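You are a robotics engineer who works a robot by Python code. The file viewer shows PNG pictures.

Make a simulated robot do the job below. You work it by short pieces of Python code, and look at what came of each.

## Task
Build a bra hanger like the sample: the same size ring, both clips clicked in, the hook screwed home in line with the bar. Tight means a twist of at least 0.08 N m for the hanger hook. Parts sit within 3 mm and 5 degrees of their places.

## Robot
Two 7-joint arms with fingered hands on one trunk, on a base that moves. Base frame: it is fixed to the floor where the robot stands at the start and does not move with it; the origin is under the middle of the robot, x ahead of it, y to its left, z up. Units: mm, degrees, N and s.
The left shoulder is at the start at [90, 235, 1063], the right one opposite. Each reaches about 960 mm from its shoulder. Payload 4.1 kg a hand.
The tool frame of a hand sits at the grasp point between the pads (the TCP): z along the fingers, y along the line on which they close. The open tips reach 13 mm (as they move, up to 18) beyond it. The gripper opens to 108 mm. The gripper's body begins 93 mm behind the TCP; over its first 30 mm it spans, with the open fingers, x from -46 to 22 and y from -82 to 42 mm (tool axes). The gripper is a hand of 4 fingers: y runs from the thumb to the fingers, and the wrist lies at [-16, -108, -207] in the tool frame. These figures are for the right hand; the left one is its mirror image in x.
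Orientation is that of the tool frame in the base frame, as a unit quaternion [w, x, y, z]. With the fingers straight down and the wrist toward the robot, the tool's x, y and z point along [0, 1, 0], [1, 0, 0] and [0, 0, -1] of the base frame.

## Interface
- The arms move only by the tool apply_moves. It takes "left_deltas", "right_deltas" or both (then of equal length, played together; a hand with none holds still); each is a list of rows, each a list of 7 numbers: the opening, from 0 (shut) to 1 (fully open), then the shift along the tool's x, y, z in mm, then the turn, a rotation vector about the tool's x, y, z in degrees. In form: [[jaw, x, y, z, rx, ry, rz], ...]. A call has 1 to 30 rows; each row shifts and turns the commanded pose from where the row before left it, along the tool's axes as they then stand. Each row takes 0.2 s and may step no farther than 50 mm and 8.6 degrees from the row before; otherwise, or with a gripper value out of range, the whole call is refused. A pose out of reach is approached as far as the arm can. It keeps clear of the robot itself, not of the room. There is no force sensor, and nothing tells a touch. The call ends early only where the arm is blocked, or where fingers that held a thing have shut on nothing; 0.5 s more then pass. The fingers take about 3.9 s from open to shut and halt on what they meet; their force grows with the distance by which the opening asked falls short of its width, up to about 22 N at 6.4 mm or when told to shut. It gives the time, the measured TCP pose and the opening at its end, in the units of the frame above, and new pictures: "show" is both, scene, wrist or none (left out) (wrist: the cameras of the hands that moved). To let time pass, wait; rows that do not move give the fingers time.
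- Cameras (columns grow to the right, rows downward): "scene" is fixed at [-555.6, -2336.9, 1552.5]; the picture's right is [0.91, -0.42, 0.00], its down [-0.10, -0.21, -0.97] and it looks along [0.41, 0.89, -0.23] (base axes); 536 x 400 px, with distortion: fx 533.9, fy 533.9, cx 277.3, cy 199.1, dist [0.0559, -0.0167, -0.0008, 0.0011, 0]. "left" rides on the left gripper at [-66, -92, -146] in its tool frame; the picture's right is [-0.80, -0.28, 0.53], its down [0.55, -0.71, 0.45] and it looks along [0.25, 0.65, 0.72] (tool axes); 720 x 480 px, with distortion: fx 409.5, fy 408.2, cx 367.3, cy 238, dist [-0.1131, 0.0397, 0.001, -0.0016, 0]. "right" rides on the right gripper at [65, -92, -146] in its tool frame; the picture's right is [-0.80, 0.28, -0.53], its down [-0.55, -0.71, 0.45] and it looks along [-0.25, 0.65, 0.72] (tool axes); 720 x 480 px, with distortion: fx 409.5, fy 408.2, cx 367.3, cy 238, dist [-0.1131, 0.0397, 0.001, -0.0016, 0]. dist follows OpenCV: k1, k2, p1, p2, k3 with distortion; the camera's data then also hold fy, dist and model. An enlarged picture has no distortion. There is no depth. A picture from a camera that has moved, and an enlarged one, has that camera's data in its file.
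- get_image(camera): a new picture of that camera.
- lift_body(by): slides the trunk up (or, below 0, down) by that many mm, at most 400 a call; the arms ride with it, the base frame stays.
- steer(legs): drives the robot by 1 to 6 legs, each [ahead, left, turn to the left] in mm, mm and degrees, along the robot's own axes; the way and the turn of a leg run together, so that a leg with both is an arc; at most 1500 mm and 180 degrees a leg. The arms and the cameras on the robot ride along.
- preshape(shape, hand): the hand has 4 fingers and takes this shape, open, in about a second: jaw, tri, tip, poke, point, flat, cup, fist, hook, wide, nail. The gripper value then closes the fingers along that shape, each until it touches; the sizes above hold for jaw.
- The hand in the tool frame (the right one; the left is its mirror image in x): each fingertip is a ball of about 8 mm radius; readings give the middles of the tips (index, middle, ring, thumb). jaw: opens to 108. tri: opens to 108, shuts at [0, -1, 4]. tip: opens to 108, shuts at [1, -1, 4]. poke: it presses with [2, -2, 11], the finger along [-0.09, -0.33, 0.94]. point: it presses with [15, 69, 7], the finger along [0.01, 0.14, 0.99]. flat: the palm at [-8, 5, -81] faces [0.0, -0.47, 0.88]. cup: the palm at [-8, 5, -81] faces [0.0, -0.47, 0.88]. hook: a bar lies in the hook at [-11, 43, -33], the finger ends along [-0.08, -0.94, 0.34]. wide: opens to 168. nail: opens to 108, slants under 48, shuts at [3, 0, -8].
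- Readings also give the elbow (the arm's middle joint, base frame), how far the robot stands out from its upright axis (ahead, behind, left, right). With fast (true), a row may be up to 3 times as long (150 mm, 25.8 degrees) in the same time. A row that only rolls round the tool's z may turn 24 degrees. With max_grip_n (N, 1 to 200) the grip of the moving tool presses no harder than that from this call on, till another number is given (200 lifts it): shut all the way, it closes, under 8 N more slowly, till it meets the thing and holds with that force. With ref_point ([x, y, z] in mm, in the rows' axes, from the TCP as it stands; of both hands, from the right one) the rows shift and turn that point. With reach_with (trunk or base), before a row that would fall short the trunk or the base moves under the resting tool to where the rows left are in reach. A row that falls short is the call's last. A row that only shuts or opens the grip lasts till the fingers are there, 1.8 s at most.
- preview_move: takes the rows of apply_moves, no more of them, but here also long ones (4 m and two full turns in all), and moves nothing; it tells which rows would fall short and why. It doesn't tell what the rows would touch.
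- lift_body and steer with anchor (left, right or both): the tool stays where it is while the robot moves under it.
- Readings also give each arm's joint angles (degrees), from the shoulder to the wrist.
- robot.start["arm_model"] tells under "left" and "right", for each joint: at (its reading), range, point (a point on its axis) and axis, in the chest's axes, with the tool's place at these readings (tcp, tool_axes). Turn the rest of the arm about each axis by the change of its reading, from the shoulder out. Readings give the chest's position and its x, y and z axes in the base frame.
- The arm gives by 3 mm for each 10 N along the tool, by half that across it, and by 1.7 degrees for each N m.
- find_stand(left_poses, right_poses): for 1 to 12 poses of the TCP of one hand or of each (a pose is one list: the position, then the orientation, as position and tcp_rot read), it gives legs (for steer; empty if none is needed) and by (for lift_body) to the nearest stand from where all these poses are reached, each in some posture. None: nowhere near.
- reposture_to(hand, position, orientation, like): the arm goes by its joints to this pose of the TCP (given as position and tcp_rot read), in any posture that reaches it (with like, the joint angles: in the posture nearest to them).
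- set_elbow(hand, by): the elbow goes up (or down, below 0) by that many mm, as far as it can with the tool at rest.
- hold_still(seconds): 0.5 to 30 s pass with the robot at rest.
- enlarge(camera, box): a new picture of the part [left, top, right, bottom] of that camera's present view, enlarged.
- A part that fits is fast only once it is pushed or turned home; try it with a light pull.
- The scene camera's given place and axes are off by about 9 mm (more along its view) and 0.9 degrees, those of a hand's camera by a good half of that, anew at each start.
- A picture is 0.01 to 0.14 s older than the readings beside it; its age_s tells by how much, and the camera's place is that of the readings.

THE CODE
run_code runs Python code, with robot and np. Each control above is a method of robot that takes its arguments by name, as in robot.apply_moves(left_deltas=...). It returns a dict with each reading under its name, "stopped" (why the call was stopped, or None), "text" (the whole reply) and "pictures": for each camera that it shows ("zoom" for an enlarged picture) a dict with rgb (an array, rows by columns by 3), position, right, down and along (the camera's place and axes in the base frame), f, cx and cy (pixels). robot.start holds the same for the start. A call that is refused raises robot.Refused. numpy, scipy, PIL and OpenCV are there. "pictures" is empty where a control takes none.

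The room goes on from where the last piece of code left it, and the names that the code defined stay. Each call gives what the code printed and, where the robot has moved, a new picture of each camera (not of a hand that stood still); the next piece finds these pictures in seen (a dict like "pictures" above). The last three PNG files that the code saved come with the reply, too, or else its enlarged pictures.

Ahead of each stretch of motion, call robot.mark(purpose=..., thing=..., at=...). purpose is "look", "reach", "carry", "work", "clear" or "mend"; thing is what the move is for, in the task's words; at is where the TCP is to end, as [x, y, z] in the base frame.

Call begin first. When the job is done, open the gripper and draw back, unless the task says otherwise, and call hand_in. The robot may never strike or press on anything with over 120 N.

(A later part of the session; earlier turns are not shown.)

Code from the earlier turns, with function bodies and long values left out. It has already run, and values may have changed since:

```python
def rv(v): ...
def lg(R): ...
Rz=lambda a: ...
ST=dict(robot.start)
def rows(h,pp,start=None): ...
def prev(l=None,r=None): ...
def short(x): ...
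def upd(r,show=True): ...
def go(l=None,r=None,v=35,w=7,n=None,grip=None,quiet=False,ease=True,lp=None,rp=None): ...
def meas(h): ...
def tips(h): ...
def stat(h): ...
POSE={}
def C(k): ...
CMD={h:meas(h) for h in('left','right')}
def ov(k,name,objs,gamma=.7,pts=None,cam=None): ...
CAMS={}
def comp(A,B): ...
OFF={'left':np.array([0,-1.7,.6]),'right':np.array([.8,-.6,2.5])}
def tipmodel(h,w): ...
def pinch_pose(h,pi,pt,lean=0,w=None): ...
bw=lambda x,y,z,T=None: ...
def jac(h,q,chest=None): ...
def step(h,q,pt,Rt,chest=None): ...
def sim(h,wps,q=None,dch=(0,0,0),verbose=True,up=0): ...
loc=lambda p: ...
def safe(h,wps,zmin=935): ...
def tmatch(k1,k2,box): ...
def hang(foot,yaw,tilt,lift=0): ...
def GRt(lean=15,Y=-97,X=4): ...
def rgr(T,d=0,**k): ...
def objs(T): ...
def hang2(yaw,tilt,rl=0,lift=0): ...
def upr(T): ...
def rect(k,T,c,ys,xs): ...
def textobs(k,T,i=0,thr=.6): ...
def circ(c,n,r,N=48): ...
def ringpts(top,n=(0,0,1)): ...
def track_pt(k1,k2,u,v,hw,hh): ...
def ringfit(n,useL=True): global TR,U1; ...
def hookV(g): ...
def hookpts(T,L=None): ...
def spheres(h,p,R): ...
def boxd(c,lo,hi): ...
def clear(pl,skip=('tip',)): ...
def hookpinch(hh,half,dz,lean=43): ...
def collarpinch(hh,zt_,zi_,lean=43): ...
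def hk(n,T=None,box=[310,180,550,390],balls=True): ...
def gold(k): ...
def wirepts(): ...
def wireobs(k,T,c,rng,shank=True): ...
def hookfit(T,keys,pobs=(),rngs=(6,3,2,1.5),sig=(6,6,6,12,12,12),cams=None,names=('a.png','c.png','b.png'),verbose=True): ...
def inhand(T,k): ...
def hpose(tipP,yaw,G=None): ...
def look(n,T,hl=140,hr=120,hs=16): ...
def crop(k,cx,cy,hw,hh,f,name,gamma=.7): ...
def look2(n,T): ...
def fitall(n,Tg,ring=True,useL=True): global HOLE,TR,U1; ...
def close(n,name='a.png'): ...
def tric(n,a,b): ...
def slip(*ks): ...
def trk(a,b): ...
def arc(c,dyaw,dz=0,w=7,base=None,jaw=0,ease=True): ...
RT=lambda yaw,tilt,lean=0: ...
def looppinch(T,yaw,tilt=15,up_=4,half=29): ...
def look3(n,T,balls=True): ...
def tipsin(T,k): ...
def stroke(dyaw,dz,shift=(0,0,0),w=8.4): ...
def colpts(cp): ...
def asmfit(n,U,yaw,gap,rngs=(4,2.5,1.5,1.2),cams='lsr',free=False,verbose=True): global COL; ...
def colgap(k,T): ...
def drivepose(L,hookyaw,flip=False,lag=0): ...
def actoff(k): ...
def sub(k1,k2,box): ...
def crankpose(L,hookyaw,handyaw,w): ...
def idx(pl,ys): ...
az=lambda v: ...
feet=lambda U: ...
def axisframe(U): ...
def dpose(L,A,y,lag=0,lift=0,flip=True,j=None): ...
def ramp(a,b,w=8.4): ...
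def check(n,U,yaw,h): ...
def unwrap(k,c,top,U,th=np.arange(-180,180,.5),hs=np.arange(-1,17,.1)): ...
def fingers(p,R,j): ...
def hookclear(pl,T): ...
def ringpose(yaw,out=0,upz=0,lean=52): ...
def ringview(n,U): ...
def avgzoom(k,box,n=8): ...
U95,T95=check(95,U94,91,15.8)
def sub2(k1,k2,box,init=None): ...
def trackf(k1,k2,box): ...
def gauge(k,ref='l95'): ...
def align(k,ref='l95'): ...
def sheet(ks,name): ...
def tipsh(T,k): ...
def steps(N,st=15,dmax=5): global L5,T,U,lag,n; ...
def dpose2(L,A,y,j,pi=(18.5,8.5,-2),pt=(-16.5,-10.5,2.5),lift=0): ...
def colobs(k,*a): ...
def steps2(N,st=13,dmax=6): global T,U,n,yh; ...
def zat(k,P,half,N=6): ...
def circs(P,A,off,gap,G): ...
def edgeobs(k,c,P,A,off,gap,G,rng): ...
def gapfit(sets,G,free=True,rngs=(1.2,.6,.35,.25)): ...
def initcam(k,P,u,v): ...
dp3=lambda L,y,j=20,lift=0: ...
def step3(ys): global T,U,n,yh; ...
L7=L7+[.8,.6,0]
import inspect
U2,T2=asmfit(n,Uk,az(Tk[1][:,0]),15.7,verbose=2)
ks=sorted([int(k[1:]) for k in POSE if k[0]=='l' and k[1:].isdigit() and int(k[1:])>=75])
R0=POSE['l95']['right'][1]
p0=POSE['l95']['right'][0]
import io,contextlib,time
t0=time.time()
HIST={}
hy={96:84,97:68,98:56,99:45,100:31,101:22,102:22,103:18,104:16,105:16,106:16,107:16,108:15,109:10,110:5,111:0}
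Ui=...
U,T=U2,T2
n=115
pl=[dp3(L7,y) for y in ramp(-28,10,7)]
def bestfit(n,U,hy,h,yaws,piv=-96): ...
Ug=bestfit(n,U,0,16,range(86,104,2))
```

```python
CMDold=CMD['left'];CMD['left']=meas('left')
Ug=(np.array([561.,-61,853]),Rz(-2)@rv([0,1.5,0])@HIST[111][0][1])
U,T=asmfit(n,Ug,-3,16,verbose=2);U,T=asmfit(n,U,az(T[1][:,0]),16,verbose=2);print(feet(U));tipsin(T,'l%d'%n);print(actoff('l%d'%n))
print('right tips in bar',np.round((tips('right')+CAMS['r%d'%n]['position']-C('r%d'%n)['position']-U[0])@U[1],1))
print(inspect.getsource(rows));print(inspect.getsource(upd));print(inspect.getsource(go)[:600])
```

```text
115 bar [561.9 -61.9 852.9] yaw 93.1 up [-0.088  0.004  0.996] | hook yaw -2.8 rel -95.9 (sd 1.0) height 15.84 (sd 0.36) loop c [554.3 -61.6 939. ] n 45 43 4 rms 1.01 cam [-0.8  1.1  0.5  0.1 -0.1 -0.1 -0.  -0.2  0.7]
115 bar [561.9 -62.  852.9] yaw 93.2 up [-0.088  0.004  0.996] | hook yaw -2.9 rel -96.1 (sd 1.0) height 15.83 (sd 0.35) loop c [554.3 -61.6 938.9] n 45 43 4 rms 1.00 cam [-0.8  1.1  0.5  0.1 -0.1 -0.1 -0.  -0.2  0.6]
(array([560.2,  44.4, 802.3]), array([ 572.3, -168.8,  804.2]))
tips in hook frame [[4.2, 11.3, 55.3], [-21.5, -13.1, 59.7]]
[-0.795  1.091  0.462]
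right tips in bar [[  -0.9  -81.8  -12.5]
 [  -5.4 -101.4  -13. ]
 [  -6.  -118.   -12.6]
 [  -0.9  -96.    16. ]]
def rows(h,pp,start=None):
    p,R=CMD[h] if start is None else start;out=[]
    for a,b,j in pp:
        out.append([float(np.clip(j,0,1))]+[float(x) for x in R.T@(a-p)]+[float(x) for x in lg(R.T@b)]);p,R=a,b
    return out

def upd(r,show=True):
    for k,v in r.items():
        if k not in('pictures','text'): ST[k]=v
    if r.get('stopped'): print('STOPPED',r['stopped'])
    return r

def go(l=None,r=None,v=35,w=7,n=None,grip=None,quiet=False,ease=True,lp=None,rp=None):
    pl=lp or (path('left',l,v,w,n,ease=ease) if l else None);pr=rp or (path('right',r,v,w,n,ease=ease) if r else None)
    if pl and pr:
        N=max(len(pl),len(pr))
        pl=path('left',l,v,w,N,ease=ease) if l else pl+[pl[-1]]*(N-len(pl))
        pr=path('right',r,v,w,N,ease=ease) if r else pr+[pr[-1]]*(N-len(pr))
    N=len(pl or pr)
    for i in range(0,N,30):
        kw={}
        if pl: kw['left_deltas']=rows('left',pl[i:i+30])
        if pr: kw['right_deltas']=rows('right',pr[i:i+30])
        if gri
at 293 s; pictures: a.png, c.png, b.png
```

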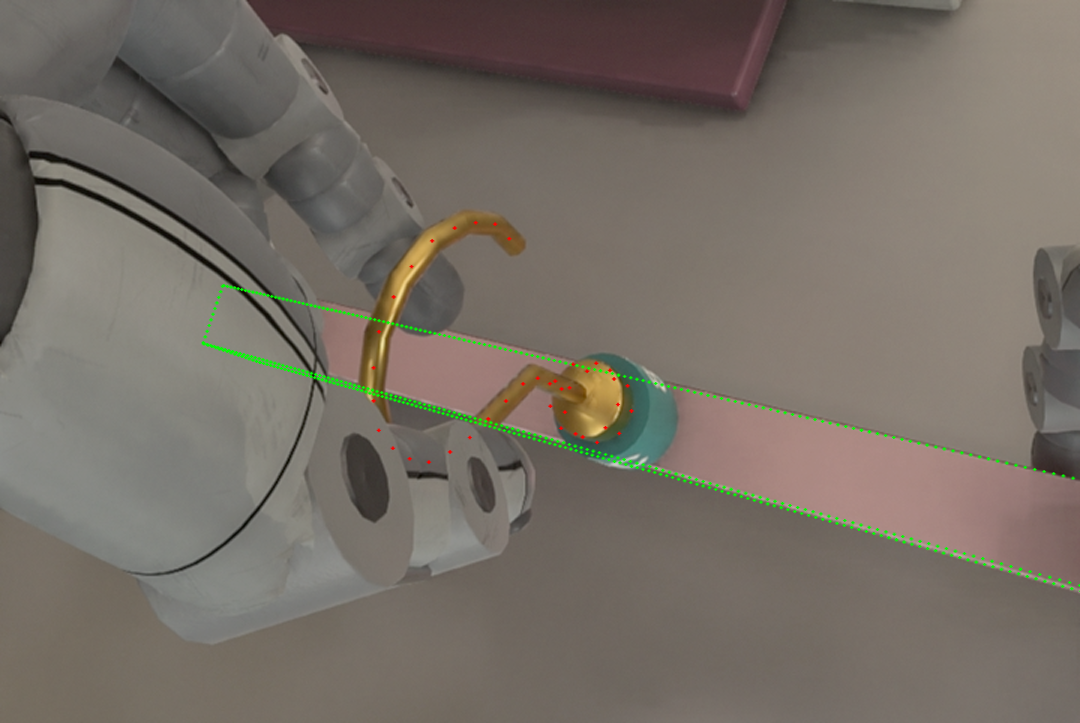

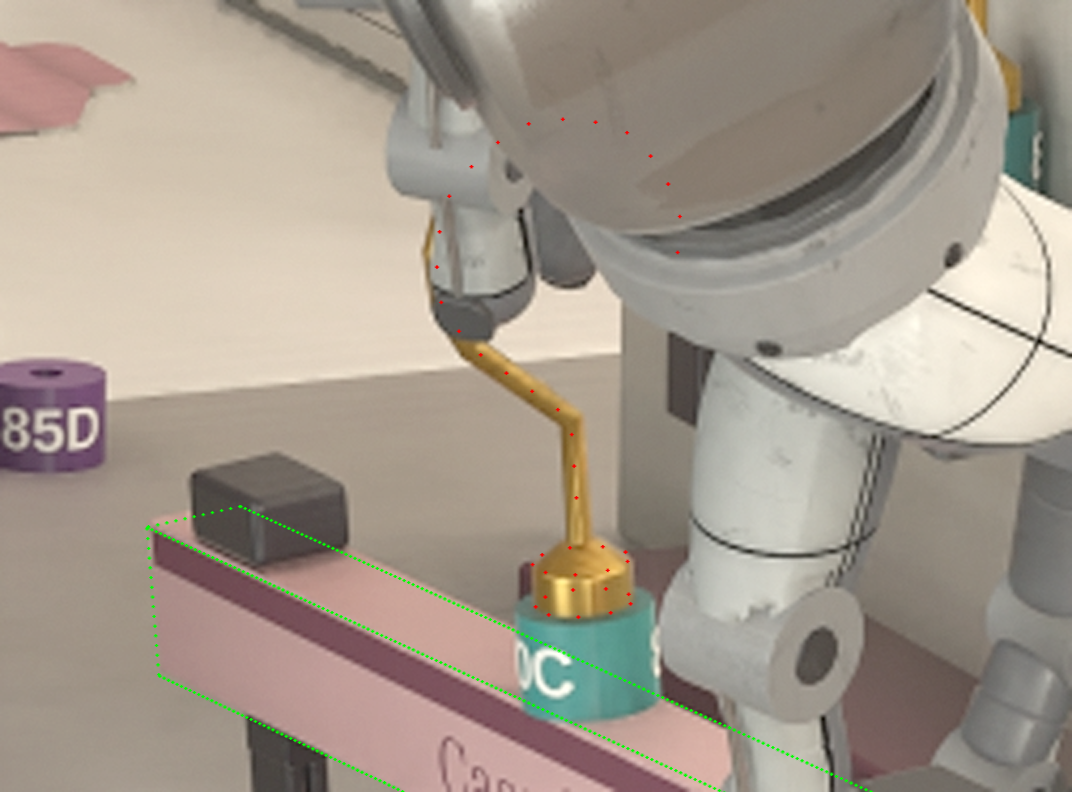

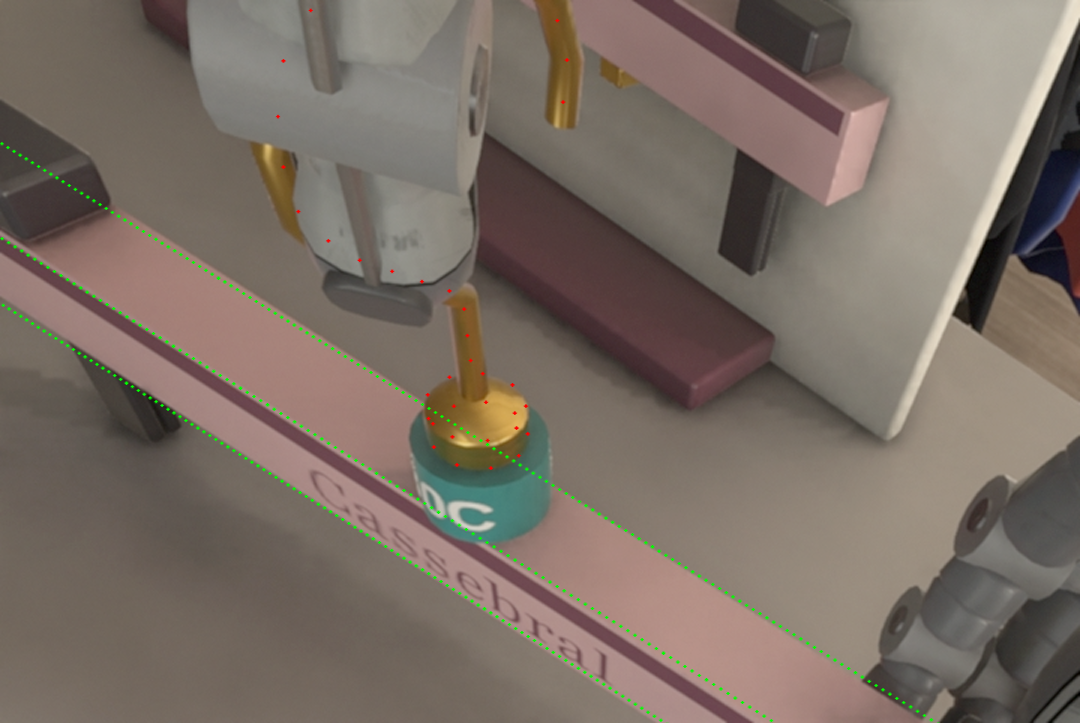

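```python
n=116
OFF['left']=np.array([-0.5,1.0,0.3]);L8=bw(0,0,57.8,T);AX=rv([0,-4,0])
dp4=lambda L,y,j=20,lift=0:dpose2(L,AX,y,j,(-15.3,8.2,-1.6),(13.7,-11,2.0),lift)
ys=ramp(10-113,-14);pl=[dp4(L8,y) for y in ys]
d0=CMD['left'][0]-dp4(L8,10-113)[0];print(d0,lg(CMD['left'][1].T@dp4(L8,10-113)[1]))
pl=[(p+d0*max(0,1-(i+1)/5),R,j) for i,(p,R,j) in enumerate(pl)]
print(hookclear(pl,T))
print(short(prev(l=[dp4(L8,y) for y in np.arange(-90,230,12)])))
robot.mark(purpose='mend',thing='hanger hook: unscrew it to start it in line with the bar',at=pl[-1][0].tolist())
x=go(lp=pl);yh=-14
U,T=check(n,U,-3,15.8);n+=1
```

```text
[-6.632 -1.721 -1.404] [-0.482 -0.517 -0.31 ]
[(3, 'ttip'), (6, 'ttip'), (8, 'ttip'), (10, 'ttip'), (11, 't1'), (12, 't1'), (12, 'midD'), (11, 't1'), (9, 'itip'), (7, 'itip'), (5, 'itip'), (4, 'itip')]
every row is in reach
t 295.7 left pos [553.  -62.5 943. ] err [-0.055  0.866  0.743] rot err [-0.01, 0.08, 0.1] w 19.3 
  q [117.8, 13.0, -120.9, 63.5, -37.9, 93.4, 6.6] elbow [432.4, 127.8, 1287.5] chest [4.9, -1.6, 1118.7] 
  tips [[-1.1, 17.2, 4.1], [9.4, -4.9, -50.4], [27.6, -8.0, -59.2], [1.9, -18.4, 2.8]]
116 bar [562.4 -61.9 852.8] yaw 93.6 up [-0.093 -0.01   0.996] | hook yaw -4.4 rel -98.0 (sd 0.8) height 16.31 (sd 0.31) loop c [554.3 -62.8 939.3] n 70 44 4 rms 0.69 cam [-0.1  0.8  0.1 -0.  -0.  -0.   0.2 -0.6  0.5]
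tips in hook frame [[-13.3, 12.8, 56.6], [11.6, -12.6, 60.0]]
actual-cmd [-0.1  1.6  0.9] gap measure 17.19 (array([560.3,  45.1, 803.6]), array([ 573.8, -168. ,  802.8]))
at 296 s; pictures: scene, left, a.png, c.png, b.png
```

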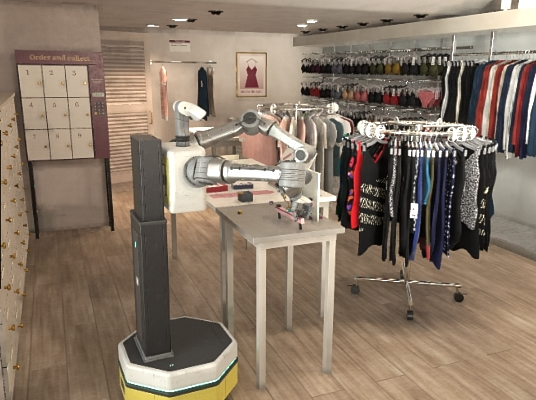

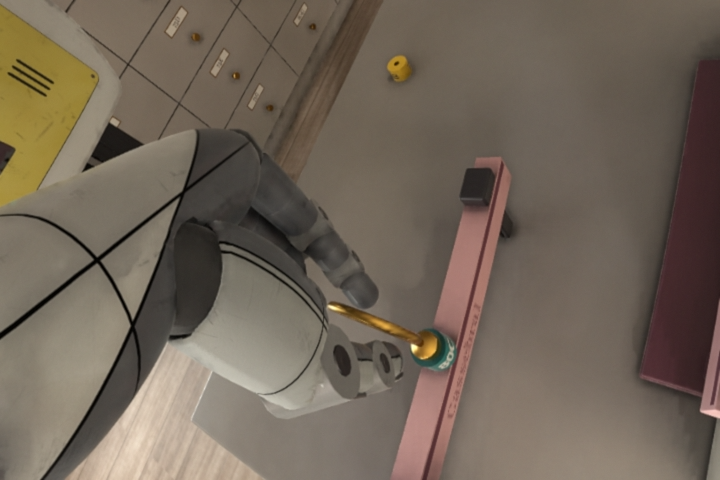

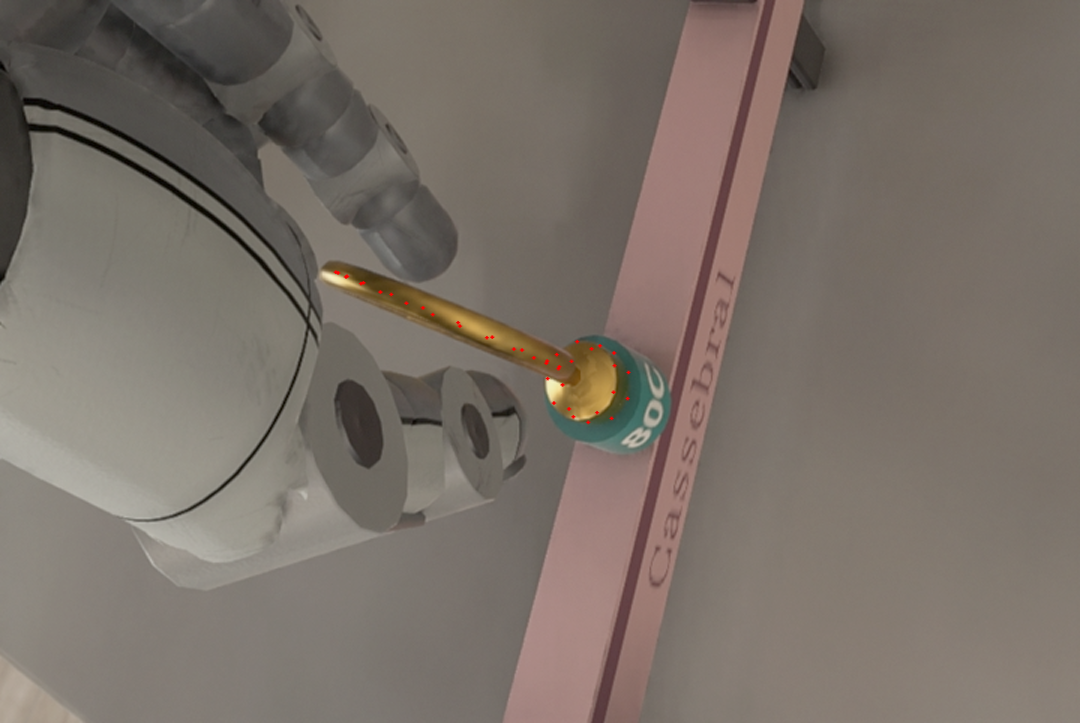

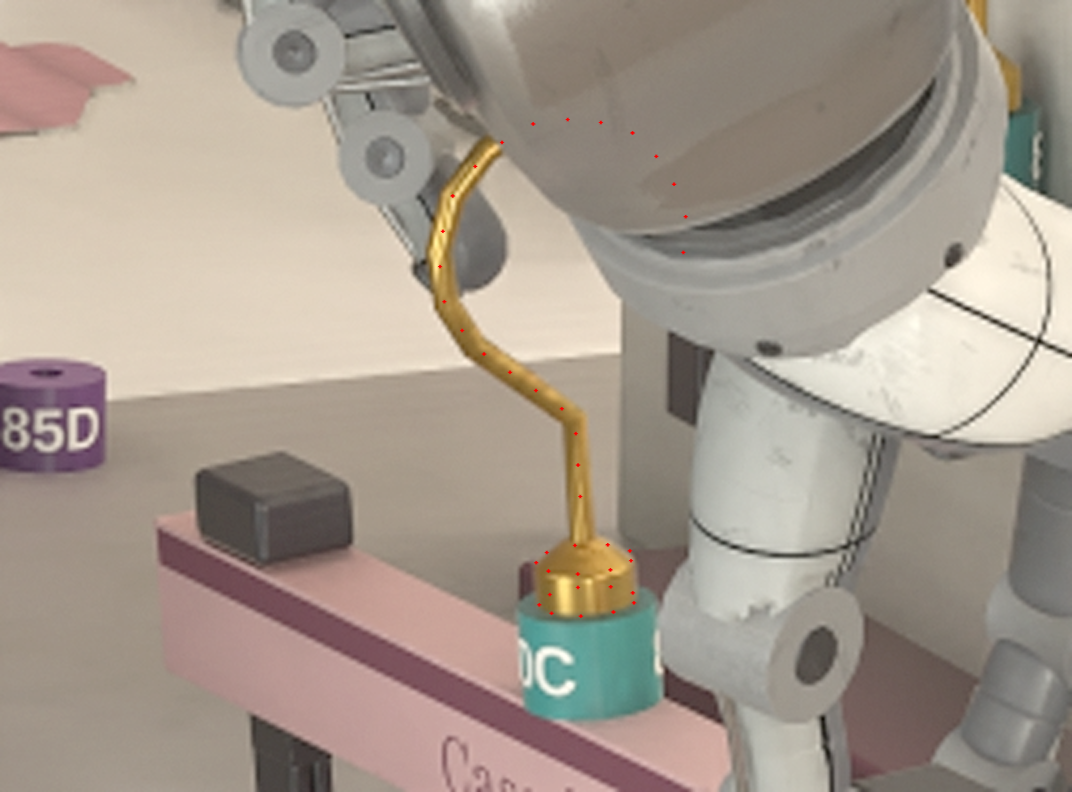

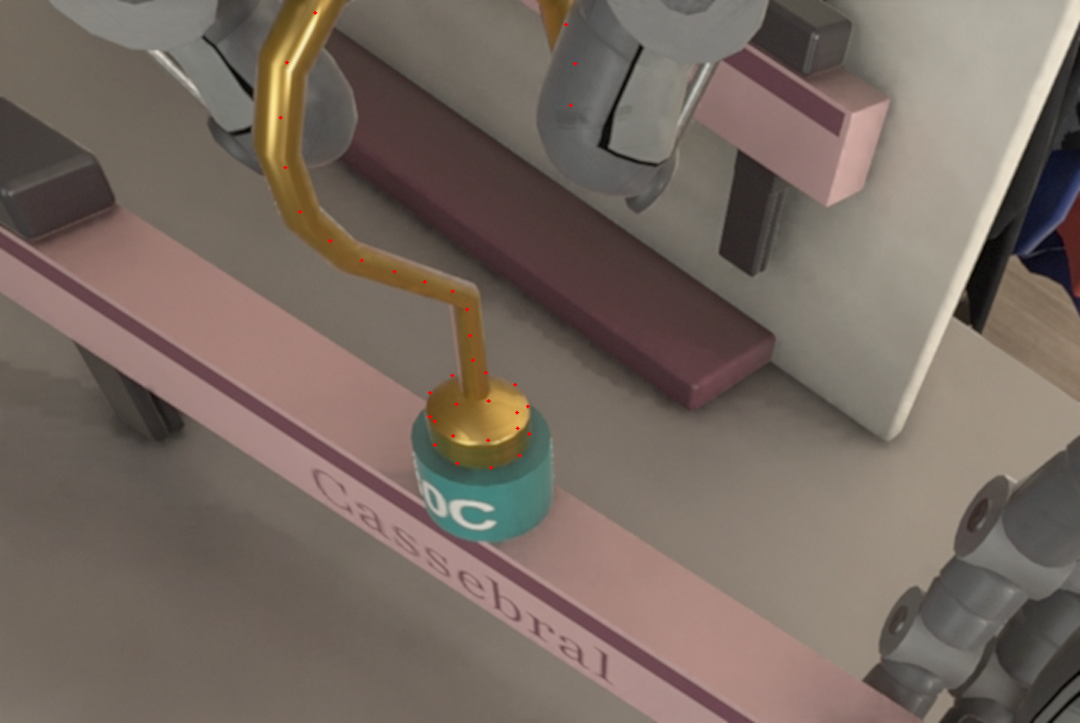

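```python
OFF['left']=np.array([-0.2,1.4,0.7]);L8=np.array([553.,-62.2,939.])
x=go(lp=[dp4(L8,y) for y in ramp(-14,28,7)],quiet=True);yh=28
look3(n,T)
def fitauto(n,U,hy,h,span=8):
    y0=az(U[1][:,1]);best=None
    for dy in sorted(np.arange(-span,span+.1,1.5),key=abs):
        c=bw(0,-96,0,U);Q=Rz(dy);Ug=(c+Q@(U[0]-c),Q@U[1])
        with contextlib.redirect_stdout(io.StringIO()): k=len(textobs('r%d'%n,Ug))
        if best is None or k>best[0]: best=(k,Ug)
        if k>=4: break
    with contextlib.redirect_stdout(io.StringIO()): U,T=asmfit(n,best[1],hy,h,rngs=(6,4,2.5))
    U,T=asmfit(n,U,az(T[1][:,0]),h,rngs=(3,1.5,1.2),verbose=2);tipsin(T,'l%d'%n);print('actual-cmd',np.round(actoff('l%d'%n),1),'gap measure %.2f'%colgap('s%d'%n,T)[2],feet(U));
    print('yaw err L %.2f R %.2f'%(lg(meas('left')[1]@CMD['left'][1].T)[2],lg(meas('right')[1]@CMD['right'][1].T)[2]),'w',ST['left_width'])
    return U,T
U,T=fitauto(n,U,15,16);n+=1
```

```text
117 bar [559.8 -62.5 853. ] yaw 95.0 up [-0.099 -0.012  0.995] | hook yaw 20.4 rel -74.7 (sd 0.9) height 16.08 (sd 0.32) loop c [551.2 -63.5 939.2] n 72 45 4 rms 0.94 cam [-0.8  1.4  0.2  0.1 -0.1 -0.1  0.2 -0.3  0.7]
tips in hook frame [[-15.6, 5.9, 56.6], [17.7, -8.4, 58.4]]
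actual-cmd [0.2 1.2 0.8] gap measure 17.11 (array([555.3,  44.5, 803.8]), array([ 574.1, -168.2,  803.1]))
yaw err L -0.48 R 0.16 w 21.3
at 298 s; pictures: scene, left, a.png, c.png, b.png
```

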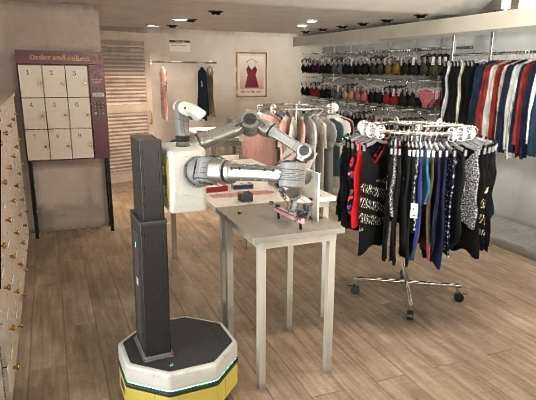

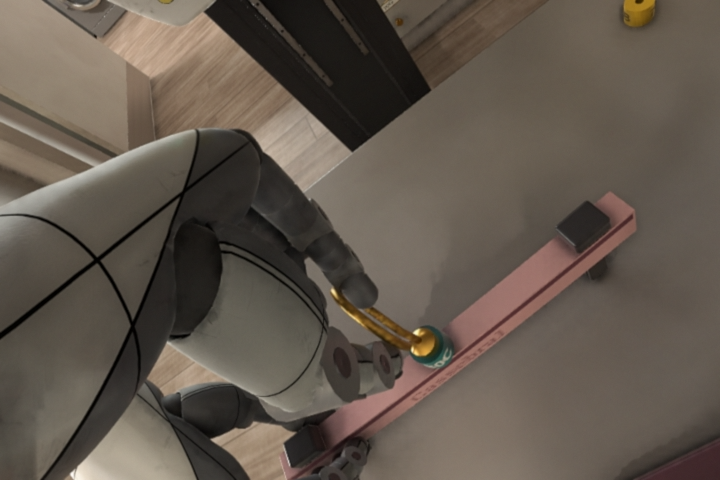

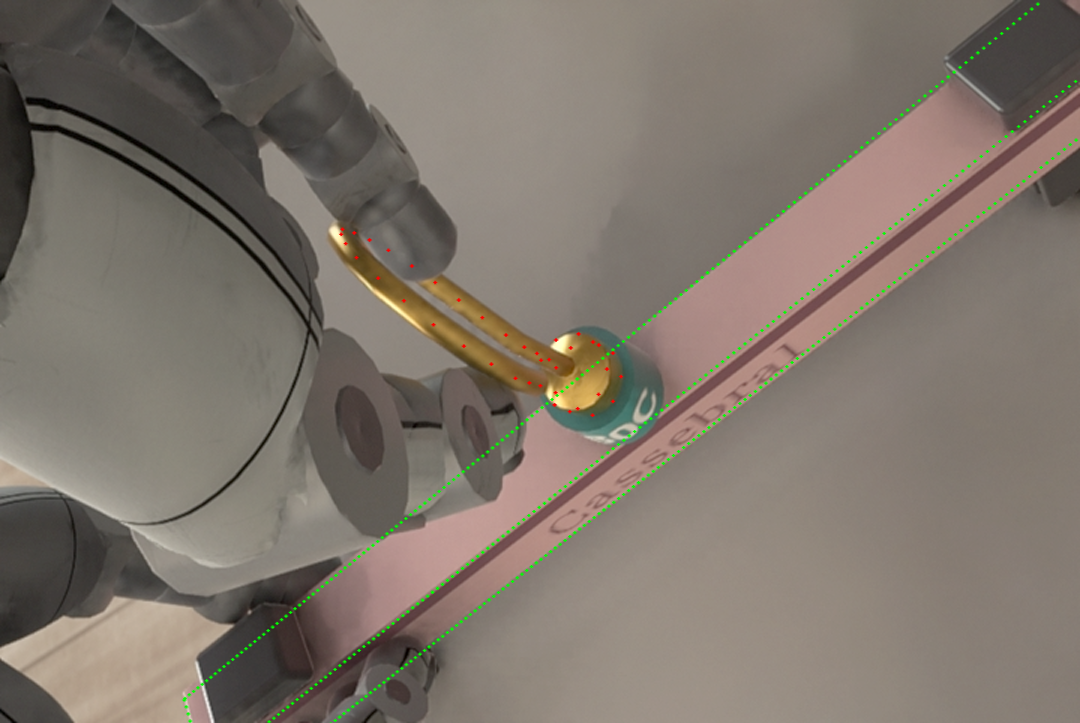

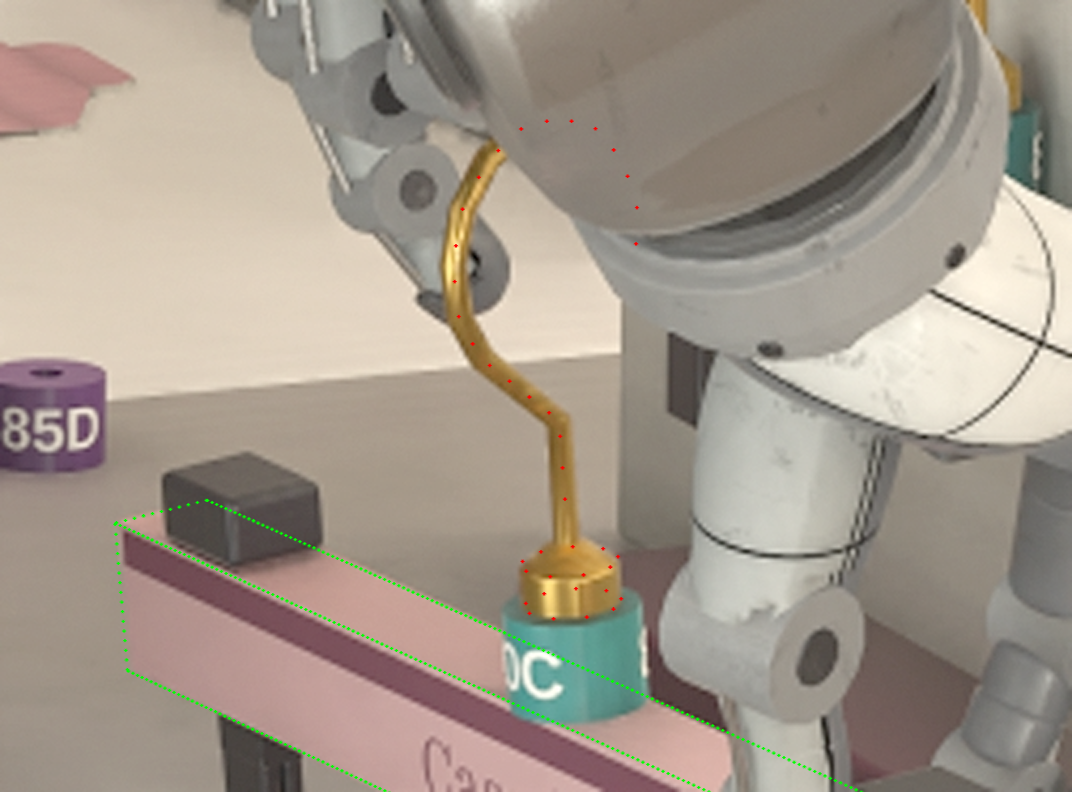

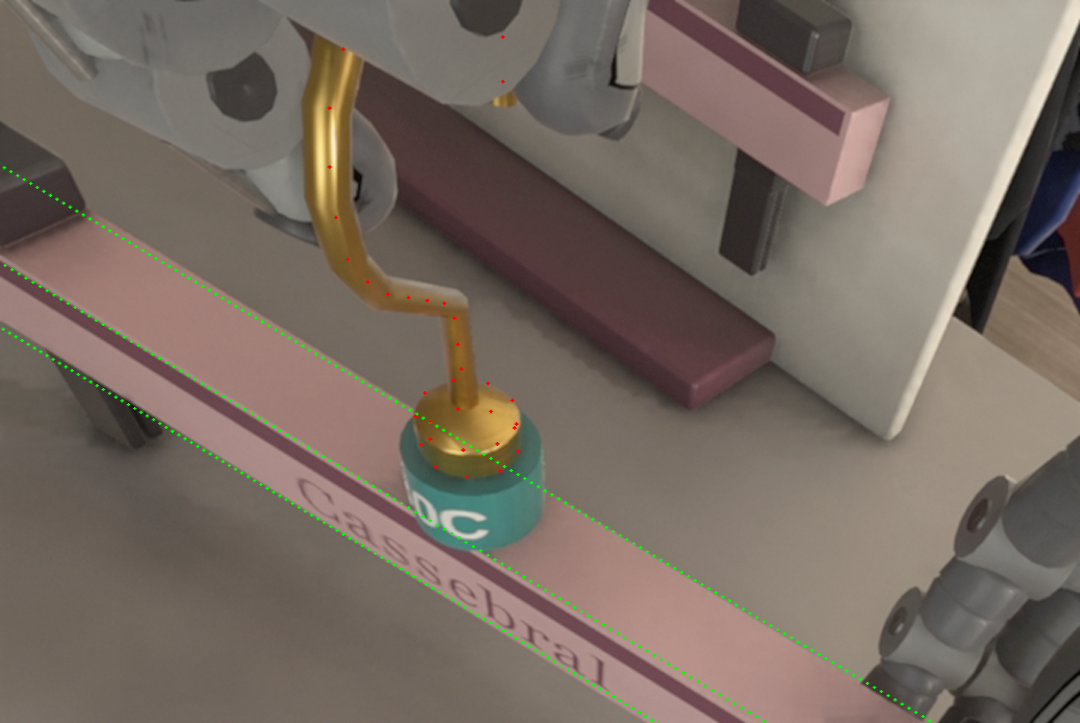

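```python
L8=np.array([553.5,-62.6,939.]);AX=rv([0,-4.5,0])
x=go(lp=[dp4(L8,y) for y in ramp(28,168)]);yh=168
look3(n,T);U,T=fitauto(n,U,163,16.3);n+=1
```

```text
t 301.7 left pos [555. -62. 942.] err [ 0.171  1.201 -0.123] rot err [-0.33, 0.13, -0.15] w 20.9 
  q [134.5, 29.4, -141.2, 117.7, 14.7, -13.7, 134.3] elbow [370.9, 214.7, 1410.5] chest [6.0, -1.0, 1118.3] 
  tips [[-0.4, 16.2, 4.0], [9.4, -4.9, -50.4], [27.6, -8.0, -59.2], [1.2, -19.6, 2.8]]
118 bar [560.2 -62.2 853.2] yaw 93.9 up [-0.068  0.007  0.998] | hook yaw 164.4 rel 70.5 (sd 0.7) height 15.98 (sd 0.24) loop c [554.3 -61.6 939.6] n 50 44 7 rms 0.70 cam [-0.3  0.6  0.2  0.  -0.  -0.1 -0.  -0.3  0.2]
tips in hook frame [[-14.4, 7.4, 55.4], [16.3, -10.7, 58.8]]
actual-cmd [-0.1  1.8  0.1] gap measure 17.45 (array([556.3,  44. , 802.3]), array([ 570.8, -169.1,  804.7]))
yaw err L -0.15 R 0.16 w 20.9
at 302 s; pictures: scene, left, a.png, c.png, b.png
```

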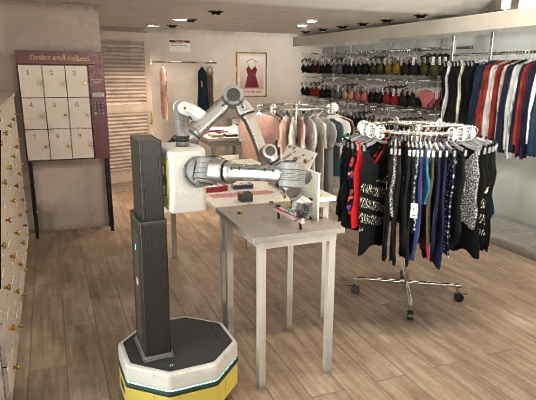

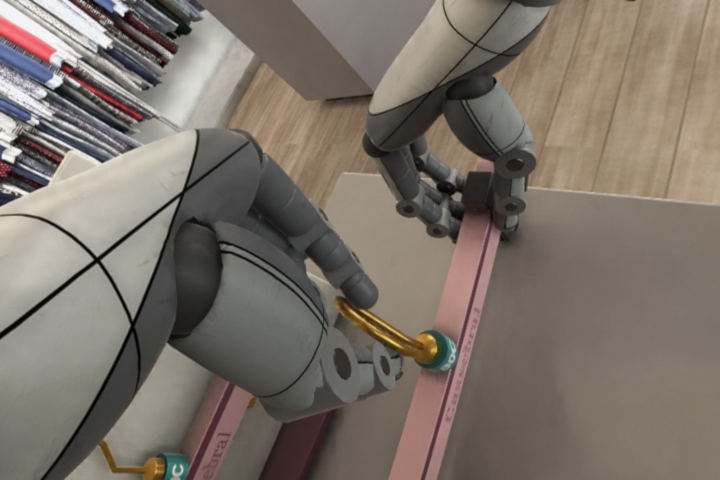

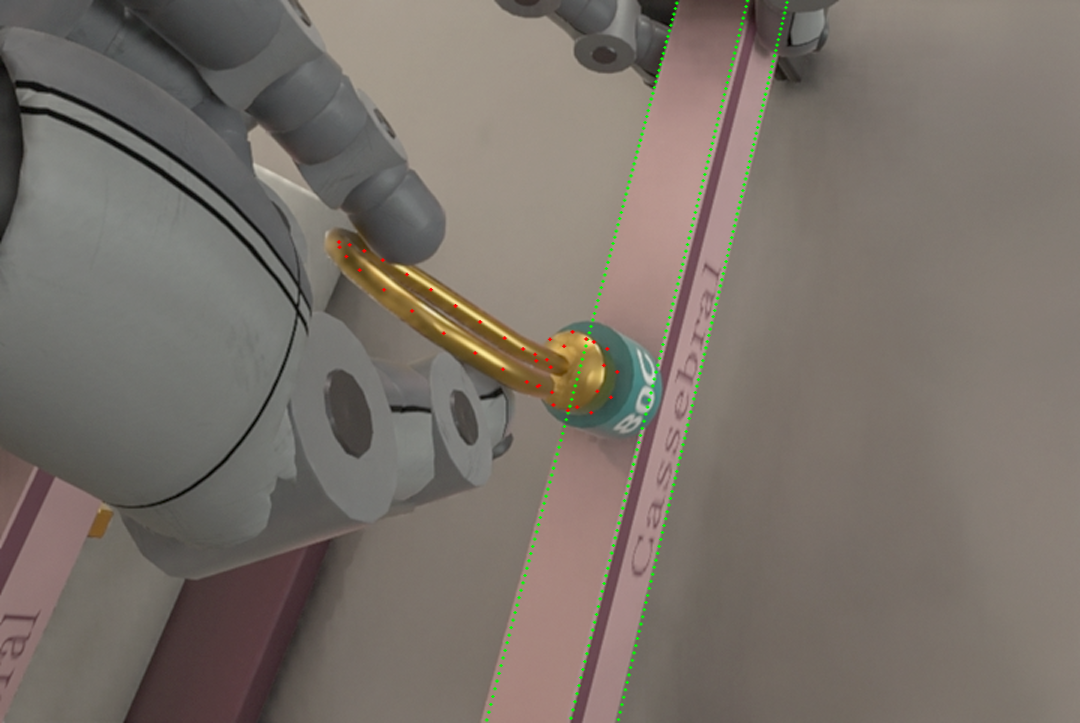

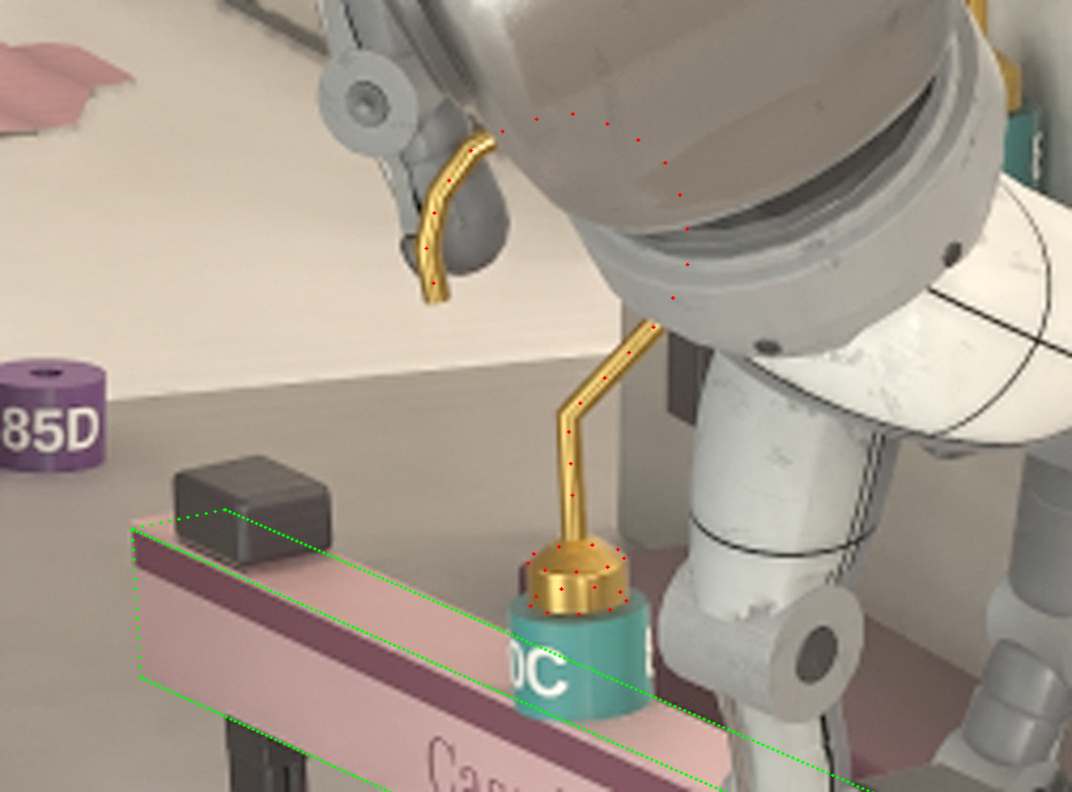

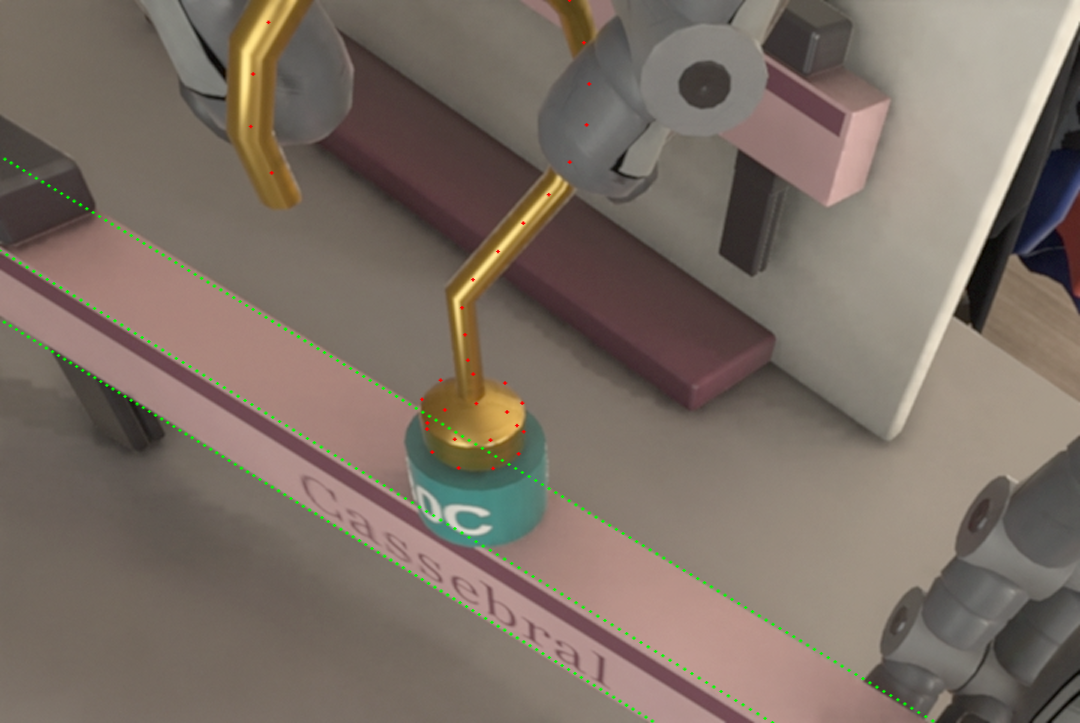

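```python
L8=np.array([554.2,-62.2,939.7]);OFF['left']=np.array([0,1.4,0.5])
def reset(fn,L,y0,y1,H=32):
    ys=ramp(y0,y1);D=abs(y1-y0);a=np.abs(ys-y0)
    lf=np.interp(a,[0,12,100,D-22,D-8,D],[0,0,H,H,H-4,H-10])
    return [fn(L,y,lift=l) for y,l in zip(ys,lf)]+[fn(L,y1,lift=12),fn(L,y1-np.sign(y1-y0)*1.5,lift=4),fn(L,y1-np.sign(y1-y0)*4,lift=0)]
pl=reset(dp4,L8,168,-209)
print([c[0] for c in hookclear(pl,T)])
print(short(prev(l=pl[1::2])))
```

```text
[1, 3, 6, 7, 7, 7, 6, 6, 6, 6, 7, 8, 9, 8, 7, 7, 6, 5, 5, 5, 5, 6, 7, 7, 8, 8, 9, 10, 10, 10, 10, 9, 9, 8, 8, 7, 6, 6, 5, 5, 5, 5, 6, 5, 4, 3, 3, 4, 3]
every row is in reach
at 302 s; pictures: scene
```

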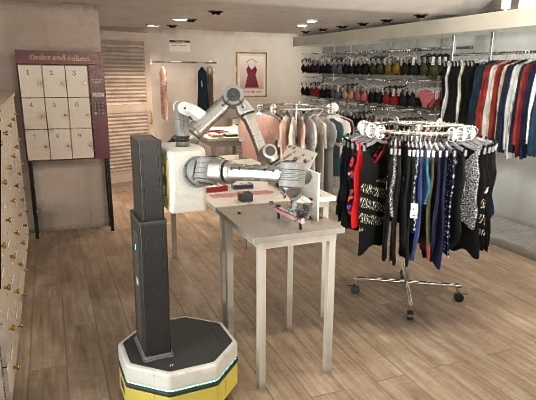

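```python
x=go(lp=pl);yh=-205
if x.get('stopped'): CMD['left']=meas('left')
look3(n,T);U,T=fitauto(n,U,164,16.3);n+=1
```

```text
t 312.6 left pos [555.4 -62.5 942.4] err [-0.072  0.642 -0.634] rot err [-0.36, 0.15, 0.13] w 21.7 
  q [112.3, 41.1, -105.7, 100.6, -87.1, 31.5, -151.5] elbow [426.7, 315.0, 1308.3] chest [6.1, -1.3, 1118.4] 
  tips [[-0.1, 17.7, 4.2], [9.4, -4.9, -50.4], [27.6, -8.0, -59.2], [1.2, -19.6, 2.8]]
119 bar [558.3 -62.3 852.9] yaw 94.9 up [-0.076  0.004  0.997] | hook yaw 163.8 rel 68.9 (sd 0.7) height 16.06 (sd 0.25) loop c [551.7 -62.  939.3] n 57 44 7 rms 0.67 cam [ 0.5  0.8  0.1 -0.  -0.  -0.1 -0.2 -0.5  0.6]
tips in hook frame [[-17.4, 9.8, 55.3], [10.2, -15.2, 59.1]]
actual-cmd [ 0.4  1.5 -0.5] gap measure 17.56 (array([552.9,  43.9, 802.2]), array([ 571.2, -168.9,  804.4]))
yaw err L 0.13 R 0.16 w 21.7
at 313 s; pictures: scene, left, a.png, c.png, b.png
```

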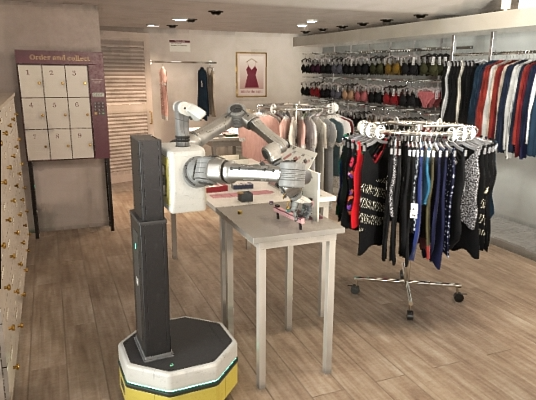

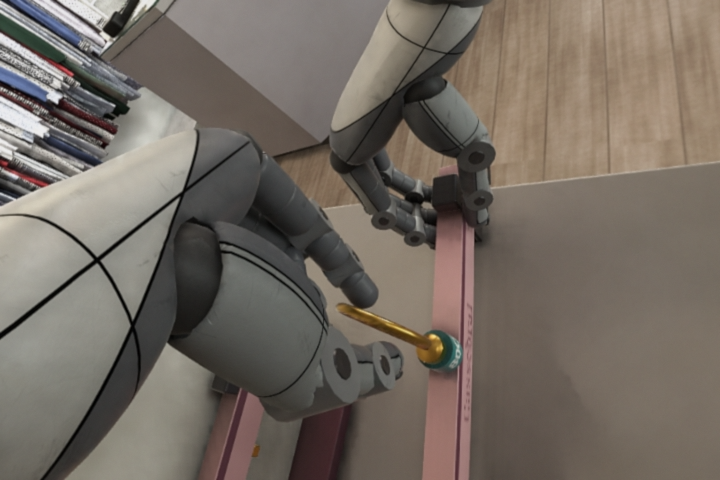

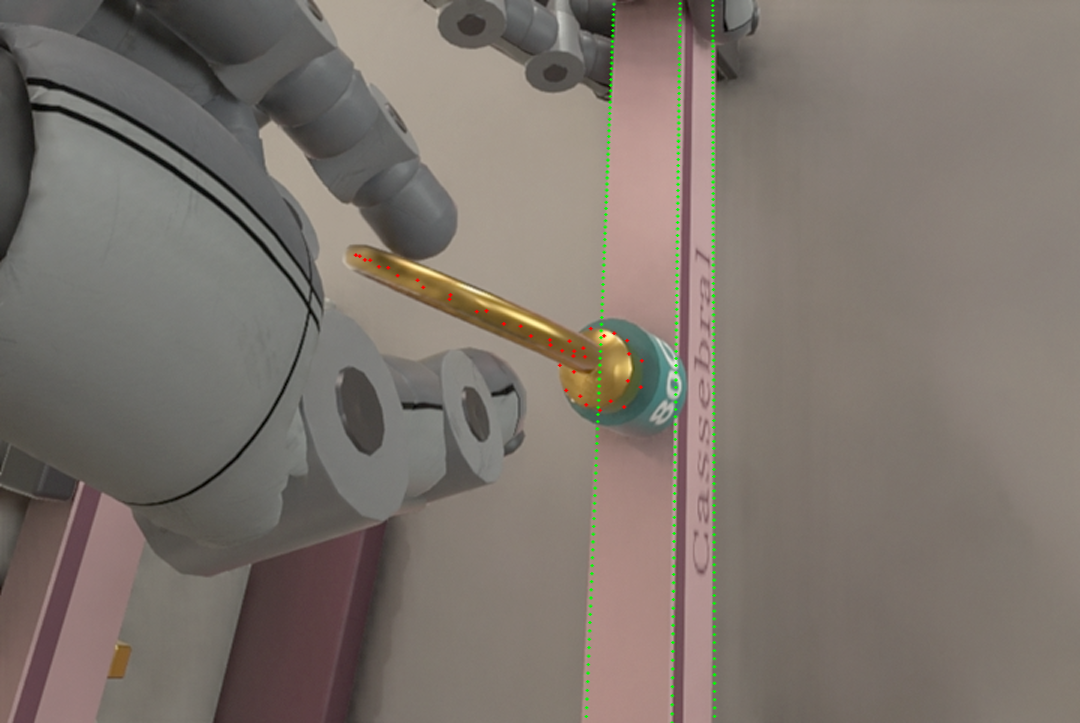

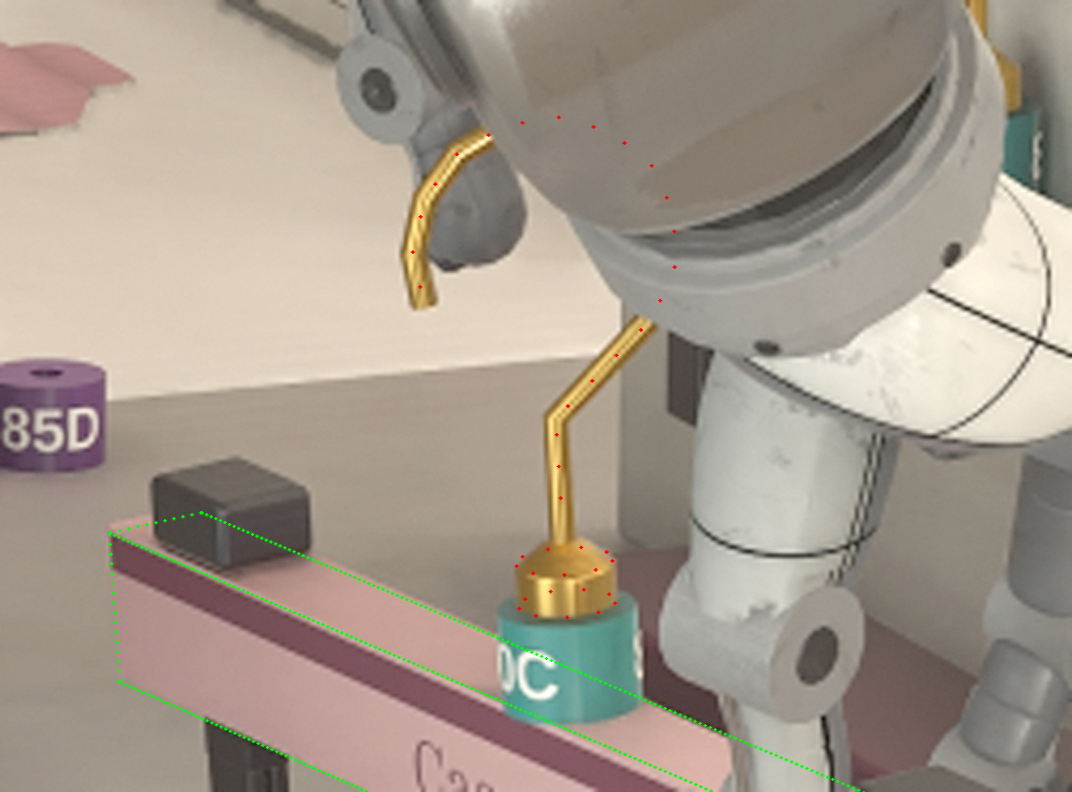

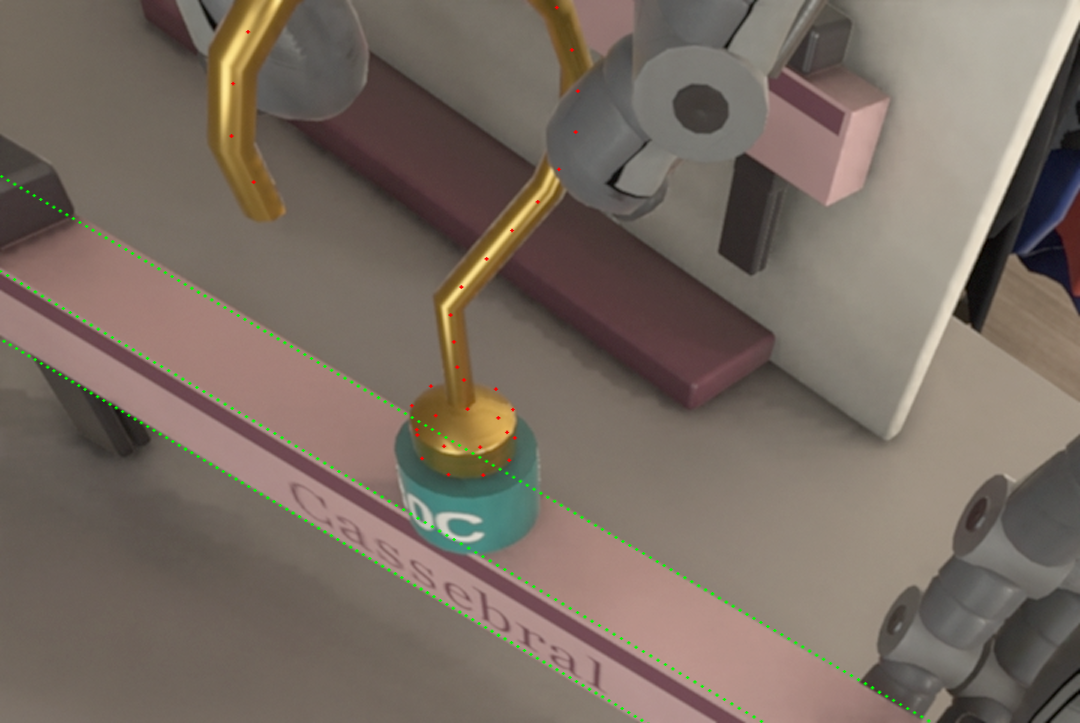

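```python
def stroke(fn,La,Lb,y0,y1,dz=0):
    ys=ramp(y0,y1);N=len(ys)
    return [fn(La+(Lb-La)*min(1,(i+1)/2)+np.array([0,0,dz*(i+1)/N]),y) for i,y in enumerate(ys)]
Ln=np.array([552.,-62.4,939.7])
x=go(lp=stroke(dp4,L8,Ln,-205,168,.8));yh=168;L8=Ln+[0,0,.8]
if x.get('stopped'): CMD['left']=meas('left')
look3(n,T);U,T=fitauto(n,U,164,17);n+=1
```

```text
t 322.8 left pos [553.3 -62.3 944.6] err [0.171 0.701 0.777] rot err [0.03, 0.15, -0.03] w 20.8 
  q [136.6, 27.5, -143.9, 115.3, 3.4, -10.2, 147.3] elbow [363.1, 199.5, 1415.9] chest [3.9, -1.1, 1116.0] 
  tips [[0.2, 16.9, 3.7], [9.4, -4.9, -50.4], [27.6, -8.0, -59.2], [1.2, -19.6, 2.8]]
120 bar [559.3 -62.6 853.2] yaw 94.1 up [-0.068  0.004  0.998] | hook yaw 164.1 rel 70.0 (sd 0.7) height 16.59 (sd 0.23) loop c [553.4 -62.2 940.2] n 57 44 7 rms 0.55 cam [ 0.3 -0.   0.4 -0.   0.  -0.1  0.1 -0.  -0. ]
tips in hook frame [[-15.4, 7.5, 57.8], [16.4, -10.2, 61.1]]
actual-cmd [0.4 0.7 1.2] gap measure 18.38 (array([555.1,  43.8, 802.6]), array([ 570.2, -169.3,  804.5]))
yaw err L -0.03 R 0.16 w 20.8
at 323 s; pictures: scene, left, a.png, c.png, b.png
```

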